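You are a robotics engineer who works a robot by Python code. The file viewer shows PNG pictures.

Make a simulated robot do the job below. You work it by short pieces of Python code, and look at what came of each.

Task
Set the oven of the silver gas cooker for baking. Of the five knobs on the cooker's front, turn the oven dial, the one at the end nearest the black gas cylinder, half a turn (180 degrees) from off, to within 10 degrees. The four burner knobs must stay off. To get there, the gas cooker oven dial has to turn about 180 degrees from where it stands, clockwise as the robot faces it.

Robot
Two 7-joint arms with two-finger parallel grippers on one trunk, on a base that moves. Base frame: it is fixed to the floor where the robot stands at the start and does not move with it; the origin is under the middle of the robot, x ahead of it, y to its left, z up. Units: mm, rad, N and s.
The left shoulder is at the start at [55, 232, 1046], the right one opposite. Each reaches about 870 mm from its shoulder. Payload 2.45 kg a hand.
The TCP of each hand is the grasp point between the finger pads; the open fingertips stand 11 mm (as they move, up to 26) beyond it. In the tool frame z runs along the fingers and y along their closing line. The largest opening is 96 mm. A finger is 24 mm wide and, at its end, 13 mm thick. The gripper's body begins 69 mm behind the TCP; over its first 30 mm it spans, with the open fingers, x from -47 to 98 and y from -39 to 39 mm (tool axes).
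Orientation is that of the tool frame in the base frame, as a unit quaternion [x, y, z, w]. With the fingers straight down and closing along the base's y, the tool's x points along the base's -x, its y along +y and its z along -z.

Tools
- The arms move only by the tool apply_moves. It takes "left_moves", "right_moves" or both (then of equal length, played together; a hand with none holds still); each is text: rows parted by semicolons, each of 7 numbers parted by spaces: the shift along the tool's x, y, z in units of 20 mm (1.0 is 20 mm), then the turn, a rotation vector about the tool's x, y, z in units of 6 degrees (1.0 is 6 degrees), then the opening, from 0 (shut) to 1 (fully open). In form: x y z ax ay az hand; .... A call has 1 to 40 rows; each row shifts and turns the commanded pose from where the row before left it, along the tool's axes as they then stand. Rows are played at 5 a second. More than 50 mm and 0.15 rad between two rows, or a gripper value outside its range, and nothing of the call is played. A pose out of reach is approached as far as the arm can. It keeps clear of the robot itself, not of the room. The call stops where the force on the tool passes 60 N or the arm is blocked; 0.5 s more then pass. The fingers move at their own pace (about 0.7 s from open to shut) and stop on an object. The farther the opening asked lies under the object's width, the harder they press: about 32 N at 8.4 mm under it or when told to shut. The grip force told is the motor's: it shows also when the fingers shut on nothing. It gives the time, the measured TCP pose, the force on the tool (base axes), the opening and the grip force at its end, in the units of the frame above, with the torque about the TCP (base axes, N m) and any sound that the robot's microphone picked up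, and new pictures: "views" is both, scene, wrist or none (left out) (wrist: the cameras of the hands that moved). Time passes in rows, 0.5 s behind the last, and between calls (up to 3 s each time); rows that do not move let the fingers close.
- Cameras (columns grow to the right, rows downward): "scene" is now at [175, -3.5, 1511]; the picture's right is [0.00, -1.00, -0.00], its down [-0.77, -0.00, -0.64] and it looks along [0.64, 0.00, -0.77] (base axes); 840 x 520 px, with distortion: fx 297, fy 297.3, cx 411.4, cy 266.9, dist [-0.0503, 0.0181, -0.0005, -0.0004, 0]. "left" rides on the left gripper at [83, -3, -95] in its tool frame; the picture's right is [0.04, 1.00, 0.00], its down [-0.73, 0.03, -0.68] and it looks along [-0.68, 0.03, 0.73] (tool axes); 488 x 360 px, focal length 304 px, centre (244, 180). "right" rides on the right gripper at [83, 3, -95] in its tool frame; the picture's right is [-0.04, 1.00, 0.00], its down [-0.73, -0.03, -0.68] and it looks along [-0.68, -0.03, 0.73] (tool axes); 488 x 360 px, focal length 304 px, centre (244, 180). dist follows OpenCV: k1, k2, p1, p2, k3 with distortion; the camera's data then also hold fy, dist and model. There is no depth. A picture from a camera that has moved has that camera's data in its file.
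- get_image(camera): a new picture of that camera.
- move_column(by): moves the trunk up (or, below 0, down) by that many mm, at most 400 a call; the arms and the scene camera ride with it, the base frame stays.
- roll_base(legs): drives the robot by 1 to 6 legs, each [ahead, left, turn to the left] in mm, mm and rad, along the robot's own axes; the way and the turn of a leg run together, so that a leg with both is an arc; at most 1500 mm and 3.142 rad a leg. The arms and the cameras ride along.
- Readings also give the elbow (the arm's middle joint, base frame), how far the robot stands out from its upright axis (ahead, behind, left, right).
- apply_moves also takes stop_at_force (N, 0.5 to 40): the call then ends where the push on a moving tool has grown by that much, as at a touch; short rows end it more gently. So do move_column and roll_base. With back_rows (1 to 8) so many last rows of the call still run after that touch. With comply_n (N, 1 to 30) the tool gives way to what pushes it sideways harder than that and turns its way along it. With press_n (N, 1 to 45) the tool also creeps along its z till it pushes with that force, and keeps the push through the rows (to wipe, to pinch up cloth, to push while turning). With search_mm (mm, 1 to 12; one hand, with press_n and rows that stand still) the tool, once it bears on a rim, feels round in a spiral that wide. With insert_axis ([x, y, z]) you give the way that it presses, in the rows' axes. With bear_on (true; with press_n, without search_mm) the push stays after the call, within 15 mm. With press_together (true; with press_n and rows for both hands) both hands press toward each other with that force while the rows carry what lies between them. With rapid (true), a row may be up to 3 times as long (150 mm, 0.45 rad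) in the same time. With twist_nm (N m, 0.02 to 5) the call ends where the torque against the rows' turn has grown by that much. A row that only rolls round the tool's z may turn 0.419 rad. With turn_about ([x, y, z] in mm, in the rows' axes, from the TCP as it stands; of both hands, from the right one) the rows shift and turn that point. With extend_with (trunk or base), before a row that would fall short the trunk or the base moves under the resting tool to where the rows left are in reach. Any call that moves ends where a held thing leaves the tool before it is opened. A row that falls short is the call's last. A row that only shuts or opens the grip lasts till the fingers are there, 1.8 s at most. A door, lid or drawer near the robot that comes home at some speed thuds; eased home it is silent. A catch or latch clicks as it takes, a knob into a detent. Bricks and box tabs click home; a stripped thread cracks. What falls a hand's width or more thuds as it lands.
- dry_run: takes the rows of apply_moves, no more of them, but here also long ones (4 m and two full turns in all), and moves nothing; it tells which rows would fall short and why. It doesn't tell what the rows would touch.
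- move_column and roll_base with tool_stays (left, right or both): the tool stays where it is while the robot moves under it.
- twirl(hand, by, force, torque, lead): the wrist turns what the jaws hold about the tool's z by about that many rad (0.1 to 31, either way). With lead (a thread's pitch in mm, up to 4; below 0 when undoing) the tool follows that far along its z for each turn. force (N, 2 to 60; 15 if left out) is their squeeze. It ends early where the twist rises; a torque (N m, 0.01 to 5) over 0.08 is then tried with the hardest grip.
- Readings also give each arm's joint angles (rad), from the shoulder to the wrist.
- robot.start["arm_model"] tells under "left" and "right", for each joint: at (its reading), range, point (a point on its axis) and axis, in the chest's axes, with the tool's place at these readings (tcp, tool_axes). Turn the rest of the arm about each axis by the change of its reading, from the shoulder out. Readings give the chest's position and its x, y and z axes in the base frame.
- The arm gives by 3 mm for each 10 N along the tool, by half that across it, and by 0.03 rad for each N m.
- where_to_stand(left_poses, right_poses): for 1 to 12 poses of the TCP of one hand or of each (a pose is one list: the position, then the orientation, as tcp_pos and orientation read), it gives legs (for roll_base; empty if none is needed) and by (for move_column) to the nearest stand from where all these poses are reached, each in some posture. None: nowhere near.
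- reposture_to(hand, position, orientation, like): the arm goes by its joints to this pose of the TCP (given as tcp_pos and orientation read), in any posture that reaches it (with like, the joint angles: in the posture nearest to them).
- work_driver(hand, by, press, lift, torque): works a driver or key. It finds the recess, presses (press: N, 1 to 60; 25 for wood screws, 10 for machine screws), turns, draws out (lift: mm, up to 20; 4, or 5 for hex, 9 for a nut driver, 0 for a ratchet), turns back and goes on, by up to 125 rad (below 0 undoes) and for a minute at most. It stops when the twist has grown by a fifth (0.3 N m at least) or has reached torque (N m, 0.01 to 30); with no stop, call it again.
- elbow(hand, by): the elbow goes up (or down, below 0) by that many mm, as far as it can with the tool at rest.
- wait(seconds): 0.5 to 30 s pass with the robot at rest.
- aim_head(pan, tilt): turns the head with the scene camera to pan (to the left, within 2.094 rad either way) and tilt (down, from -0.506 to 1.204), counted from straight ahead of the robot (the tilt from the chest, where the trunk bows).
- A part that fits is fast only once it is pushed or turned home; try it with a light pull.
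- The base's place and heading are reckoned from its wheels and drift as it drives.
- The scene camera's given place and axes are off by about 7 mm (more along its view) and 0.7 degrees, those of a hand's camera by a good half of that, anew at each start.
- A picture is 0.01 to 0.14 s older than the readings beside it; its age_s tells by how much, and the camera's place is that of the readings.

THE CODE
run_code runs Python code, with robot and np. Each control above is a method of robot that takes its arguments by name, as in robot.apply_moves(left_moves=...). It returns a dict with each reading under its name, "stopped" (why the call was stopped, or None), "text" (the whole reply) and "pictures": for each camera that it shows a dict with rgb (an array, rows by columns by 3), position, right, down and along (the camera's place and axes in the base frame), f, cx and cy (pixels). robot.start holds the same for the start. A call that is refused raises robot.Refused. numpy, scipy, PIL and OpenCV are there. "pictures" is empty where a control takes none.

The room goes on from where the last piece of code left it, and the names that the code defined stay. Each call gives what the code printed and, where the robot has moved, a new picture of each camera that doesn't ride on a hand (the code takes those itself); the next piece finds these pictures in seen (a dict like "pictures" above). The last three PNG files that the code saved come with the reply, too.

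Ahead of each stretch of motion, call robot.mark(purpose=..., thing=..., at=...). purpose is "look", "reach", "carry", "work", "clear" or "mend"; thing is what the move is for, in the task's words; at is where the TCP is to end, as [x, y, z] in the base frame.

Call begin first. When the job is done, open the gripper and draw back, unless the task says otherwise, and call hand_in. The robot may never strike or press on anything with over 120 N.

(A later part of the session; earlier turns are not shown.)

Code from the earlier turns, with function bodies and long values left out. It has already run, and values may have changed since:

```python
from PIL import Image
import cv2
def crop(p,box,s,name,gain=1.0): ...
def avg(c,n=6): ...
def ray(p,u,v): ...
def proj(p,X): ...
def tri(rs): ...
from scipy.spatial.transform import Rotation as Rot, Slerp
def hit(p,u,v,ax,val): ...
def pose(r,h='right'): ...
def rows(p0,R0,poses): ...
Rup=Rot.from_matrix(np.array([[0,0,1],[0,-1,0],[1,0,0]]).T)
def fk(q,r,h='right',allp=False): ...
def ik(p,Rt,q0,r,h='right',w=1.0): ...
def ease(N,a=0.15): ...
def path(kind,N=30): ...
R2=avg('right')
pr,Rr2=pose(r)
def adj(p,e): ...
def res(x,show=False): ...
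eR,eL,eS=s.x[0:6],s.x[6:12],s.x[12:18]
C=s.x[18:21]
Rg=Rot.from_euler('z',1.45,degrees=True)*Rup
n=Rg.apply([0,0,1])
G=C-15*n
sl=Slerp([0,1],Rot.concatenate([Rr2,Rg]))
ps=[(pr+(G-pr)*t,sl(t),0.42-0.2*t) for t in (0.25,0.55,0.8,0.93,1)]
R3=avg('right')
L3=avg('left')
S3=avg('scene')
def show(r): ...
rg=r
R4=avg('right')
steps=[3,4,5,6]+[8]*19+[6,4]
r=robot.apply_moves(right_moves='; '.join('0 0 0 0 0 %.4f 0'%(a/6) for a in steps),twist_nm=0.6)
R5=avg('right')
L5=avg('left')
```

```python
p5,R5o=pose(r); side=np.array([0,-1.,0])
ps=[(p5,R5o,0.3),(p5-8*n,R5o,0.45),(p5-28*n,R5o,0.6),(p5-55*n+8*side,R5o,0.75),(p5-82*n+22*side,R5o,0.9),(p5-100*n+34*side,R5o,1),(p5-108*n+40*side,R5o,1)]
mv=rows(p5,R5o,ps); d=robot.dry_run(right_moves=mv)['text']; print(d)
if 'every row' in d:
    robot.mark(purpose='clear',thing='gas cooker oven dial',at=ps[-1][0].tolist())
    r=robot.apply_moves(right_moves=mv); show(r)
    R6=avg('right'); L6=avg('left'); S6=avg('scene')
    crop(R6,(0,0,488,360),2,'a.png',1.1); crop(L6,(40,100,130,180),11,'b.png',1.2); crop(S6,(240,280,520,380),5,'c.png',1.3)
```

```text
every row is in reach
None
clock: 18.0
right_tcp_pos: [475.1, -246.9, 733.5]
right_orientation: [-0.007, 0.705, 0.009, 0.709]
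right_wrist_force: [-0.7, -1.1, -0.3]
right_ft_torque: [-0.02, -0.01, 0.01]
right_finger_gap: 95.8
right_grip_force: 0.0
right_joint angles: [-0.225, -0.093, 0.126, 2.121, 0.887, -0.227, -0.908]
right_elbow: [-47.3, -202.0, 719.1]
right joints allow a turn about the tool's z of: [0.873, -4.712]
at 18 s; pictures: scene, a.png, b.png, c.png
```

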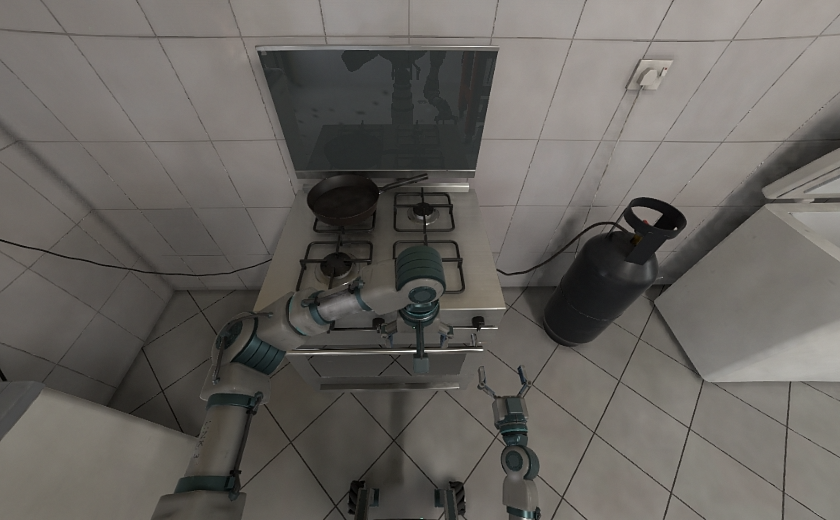

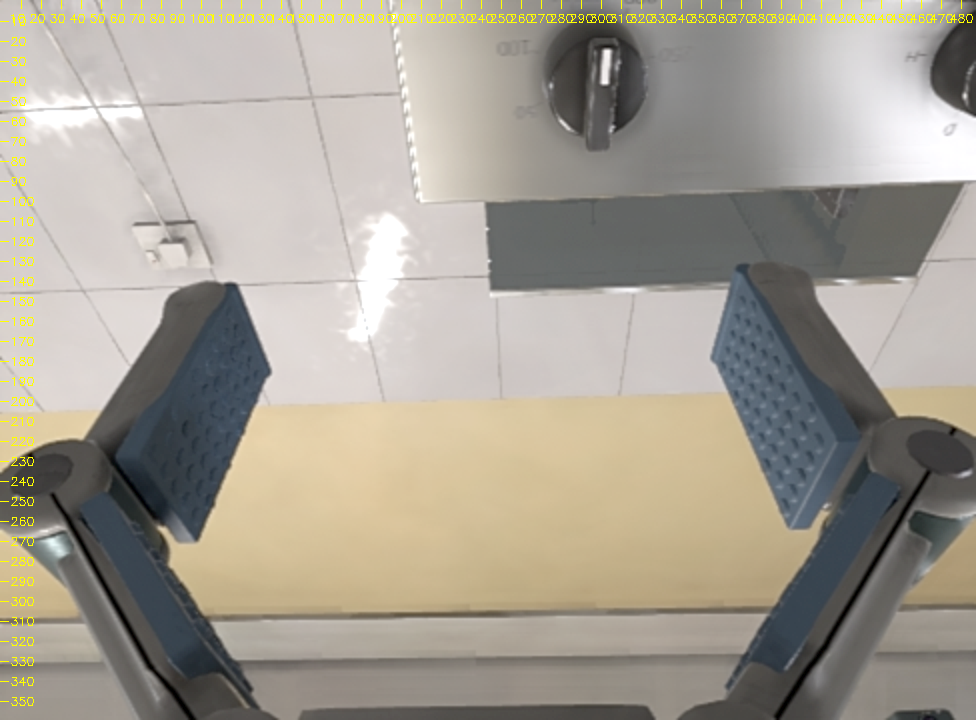

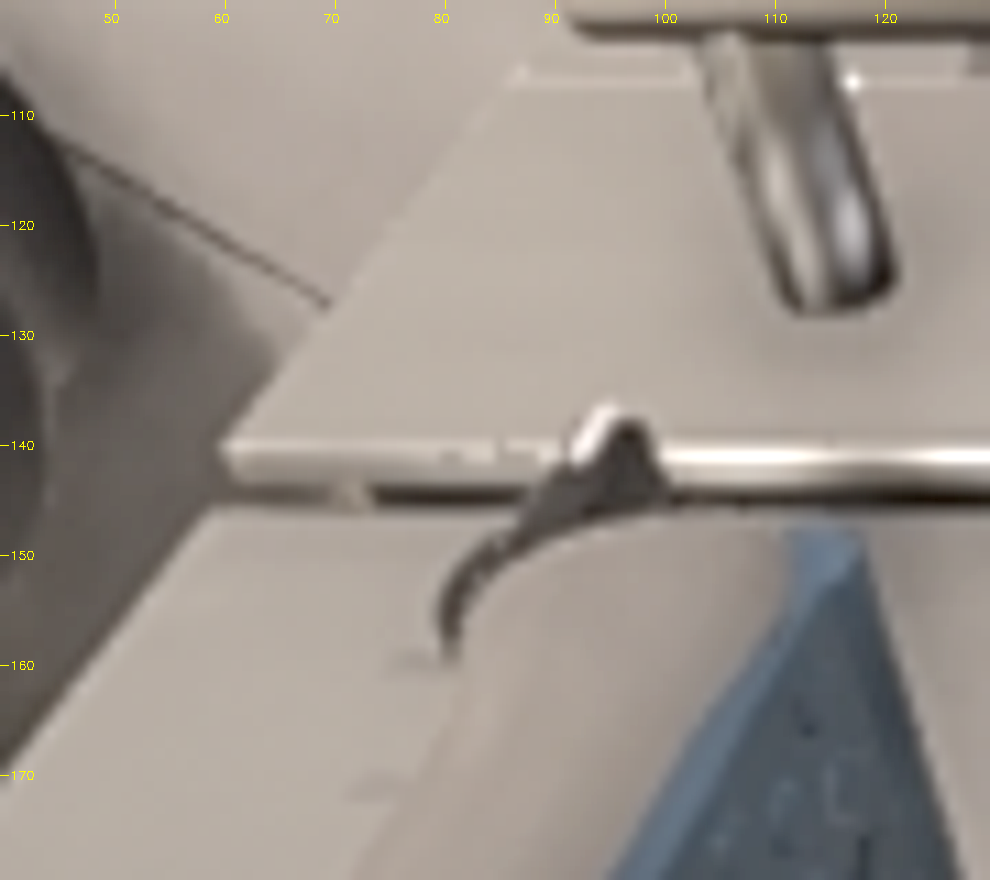

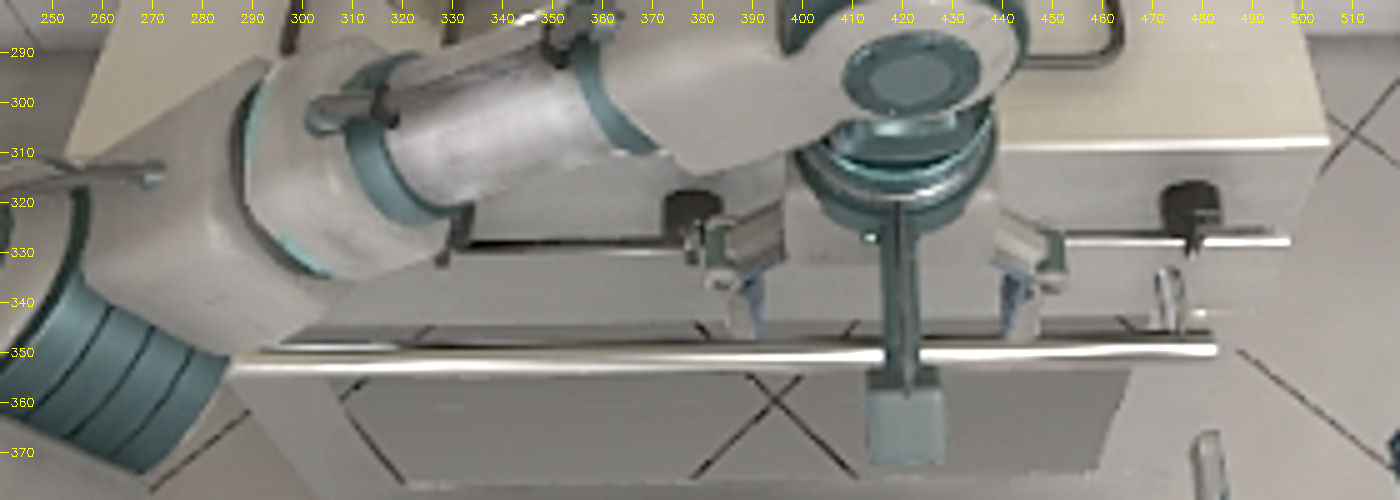

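```python
def rect(p):
    c=adj(p,eR); rt=Rg.apply([0,1,0]); src=np.float32([proj(c,C+a*rt+b*np.array([0,0,1.])) for a,b in [(-25,25),(25,25),(25,-25),(-25,-25)]])
    H=cv2.getPerspectiveTransform(src,np.float32([[0,0],[500,0],[500,500],[0,500]]))
    a=cv2.warpPerspective(p['rgb'],H,(500,500),flags=cv2.INTER_CUBIC); a=(np.clip((a/255.)**.7*1.3,0,1)*255).astype(np.uint8); cv2.line(a,(250,0),(250,500),(255,0,0),1); return a
Image.fromarray(np.hstack([rect(R2),rect(R6)])).save('a.png')
for p,a,b in [(R2,(245.6,82),(248,139)),(R6,(303,23),(299,74))]:
    c=adj(p,eR); d=hit(c,*a,0,C[0])-hit(c,*b,0,C[0]); print(np.degrees(np.arctan2(-d[1],d[2]))%360)
crop(L6,(170,120,460,200),4,'b.png',1.3)
```

```text
0.0
179.8324689583981
at 18 s; pictures: a.png, b.png
```

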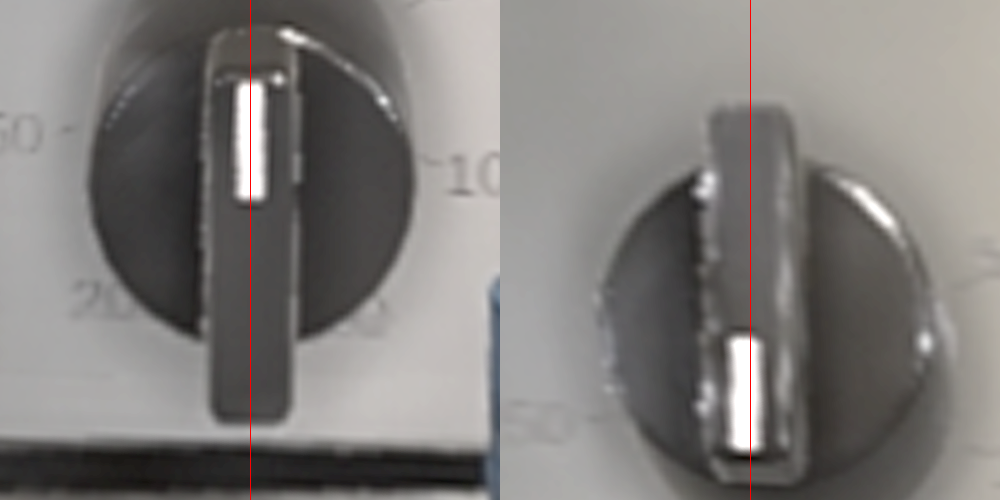

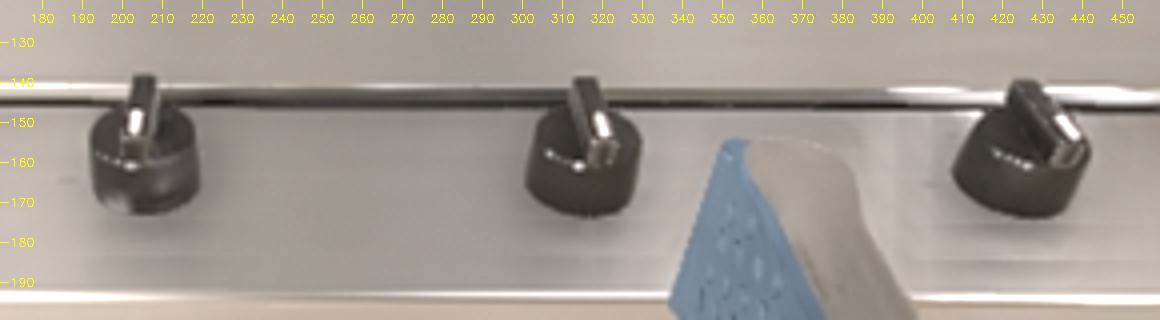

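Request:
hand_in()

```text
Handed in.
```

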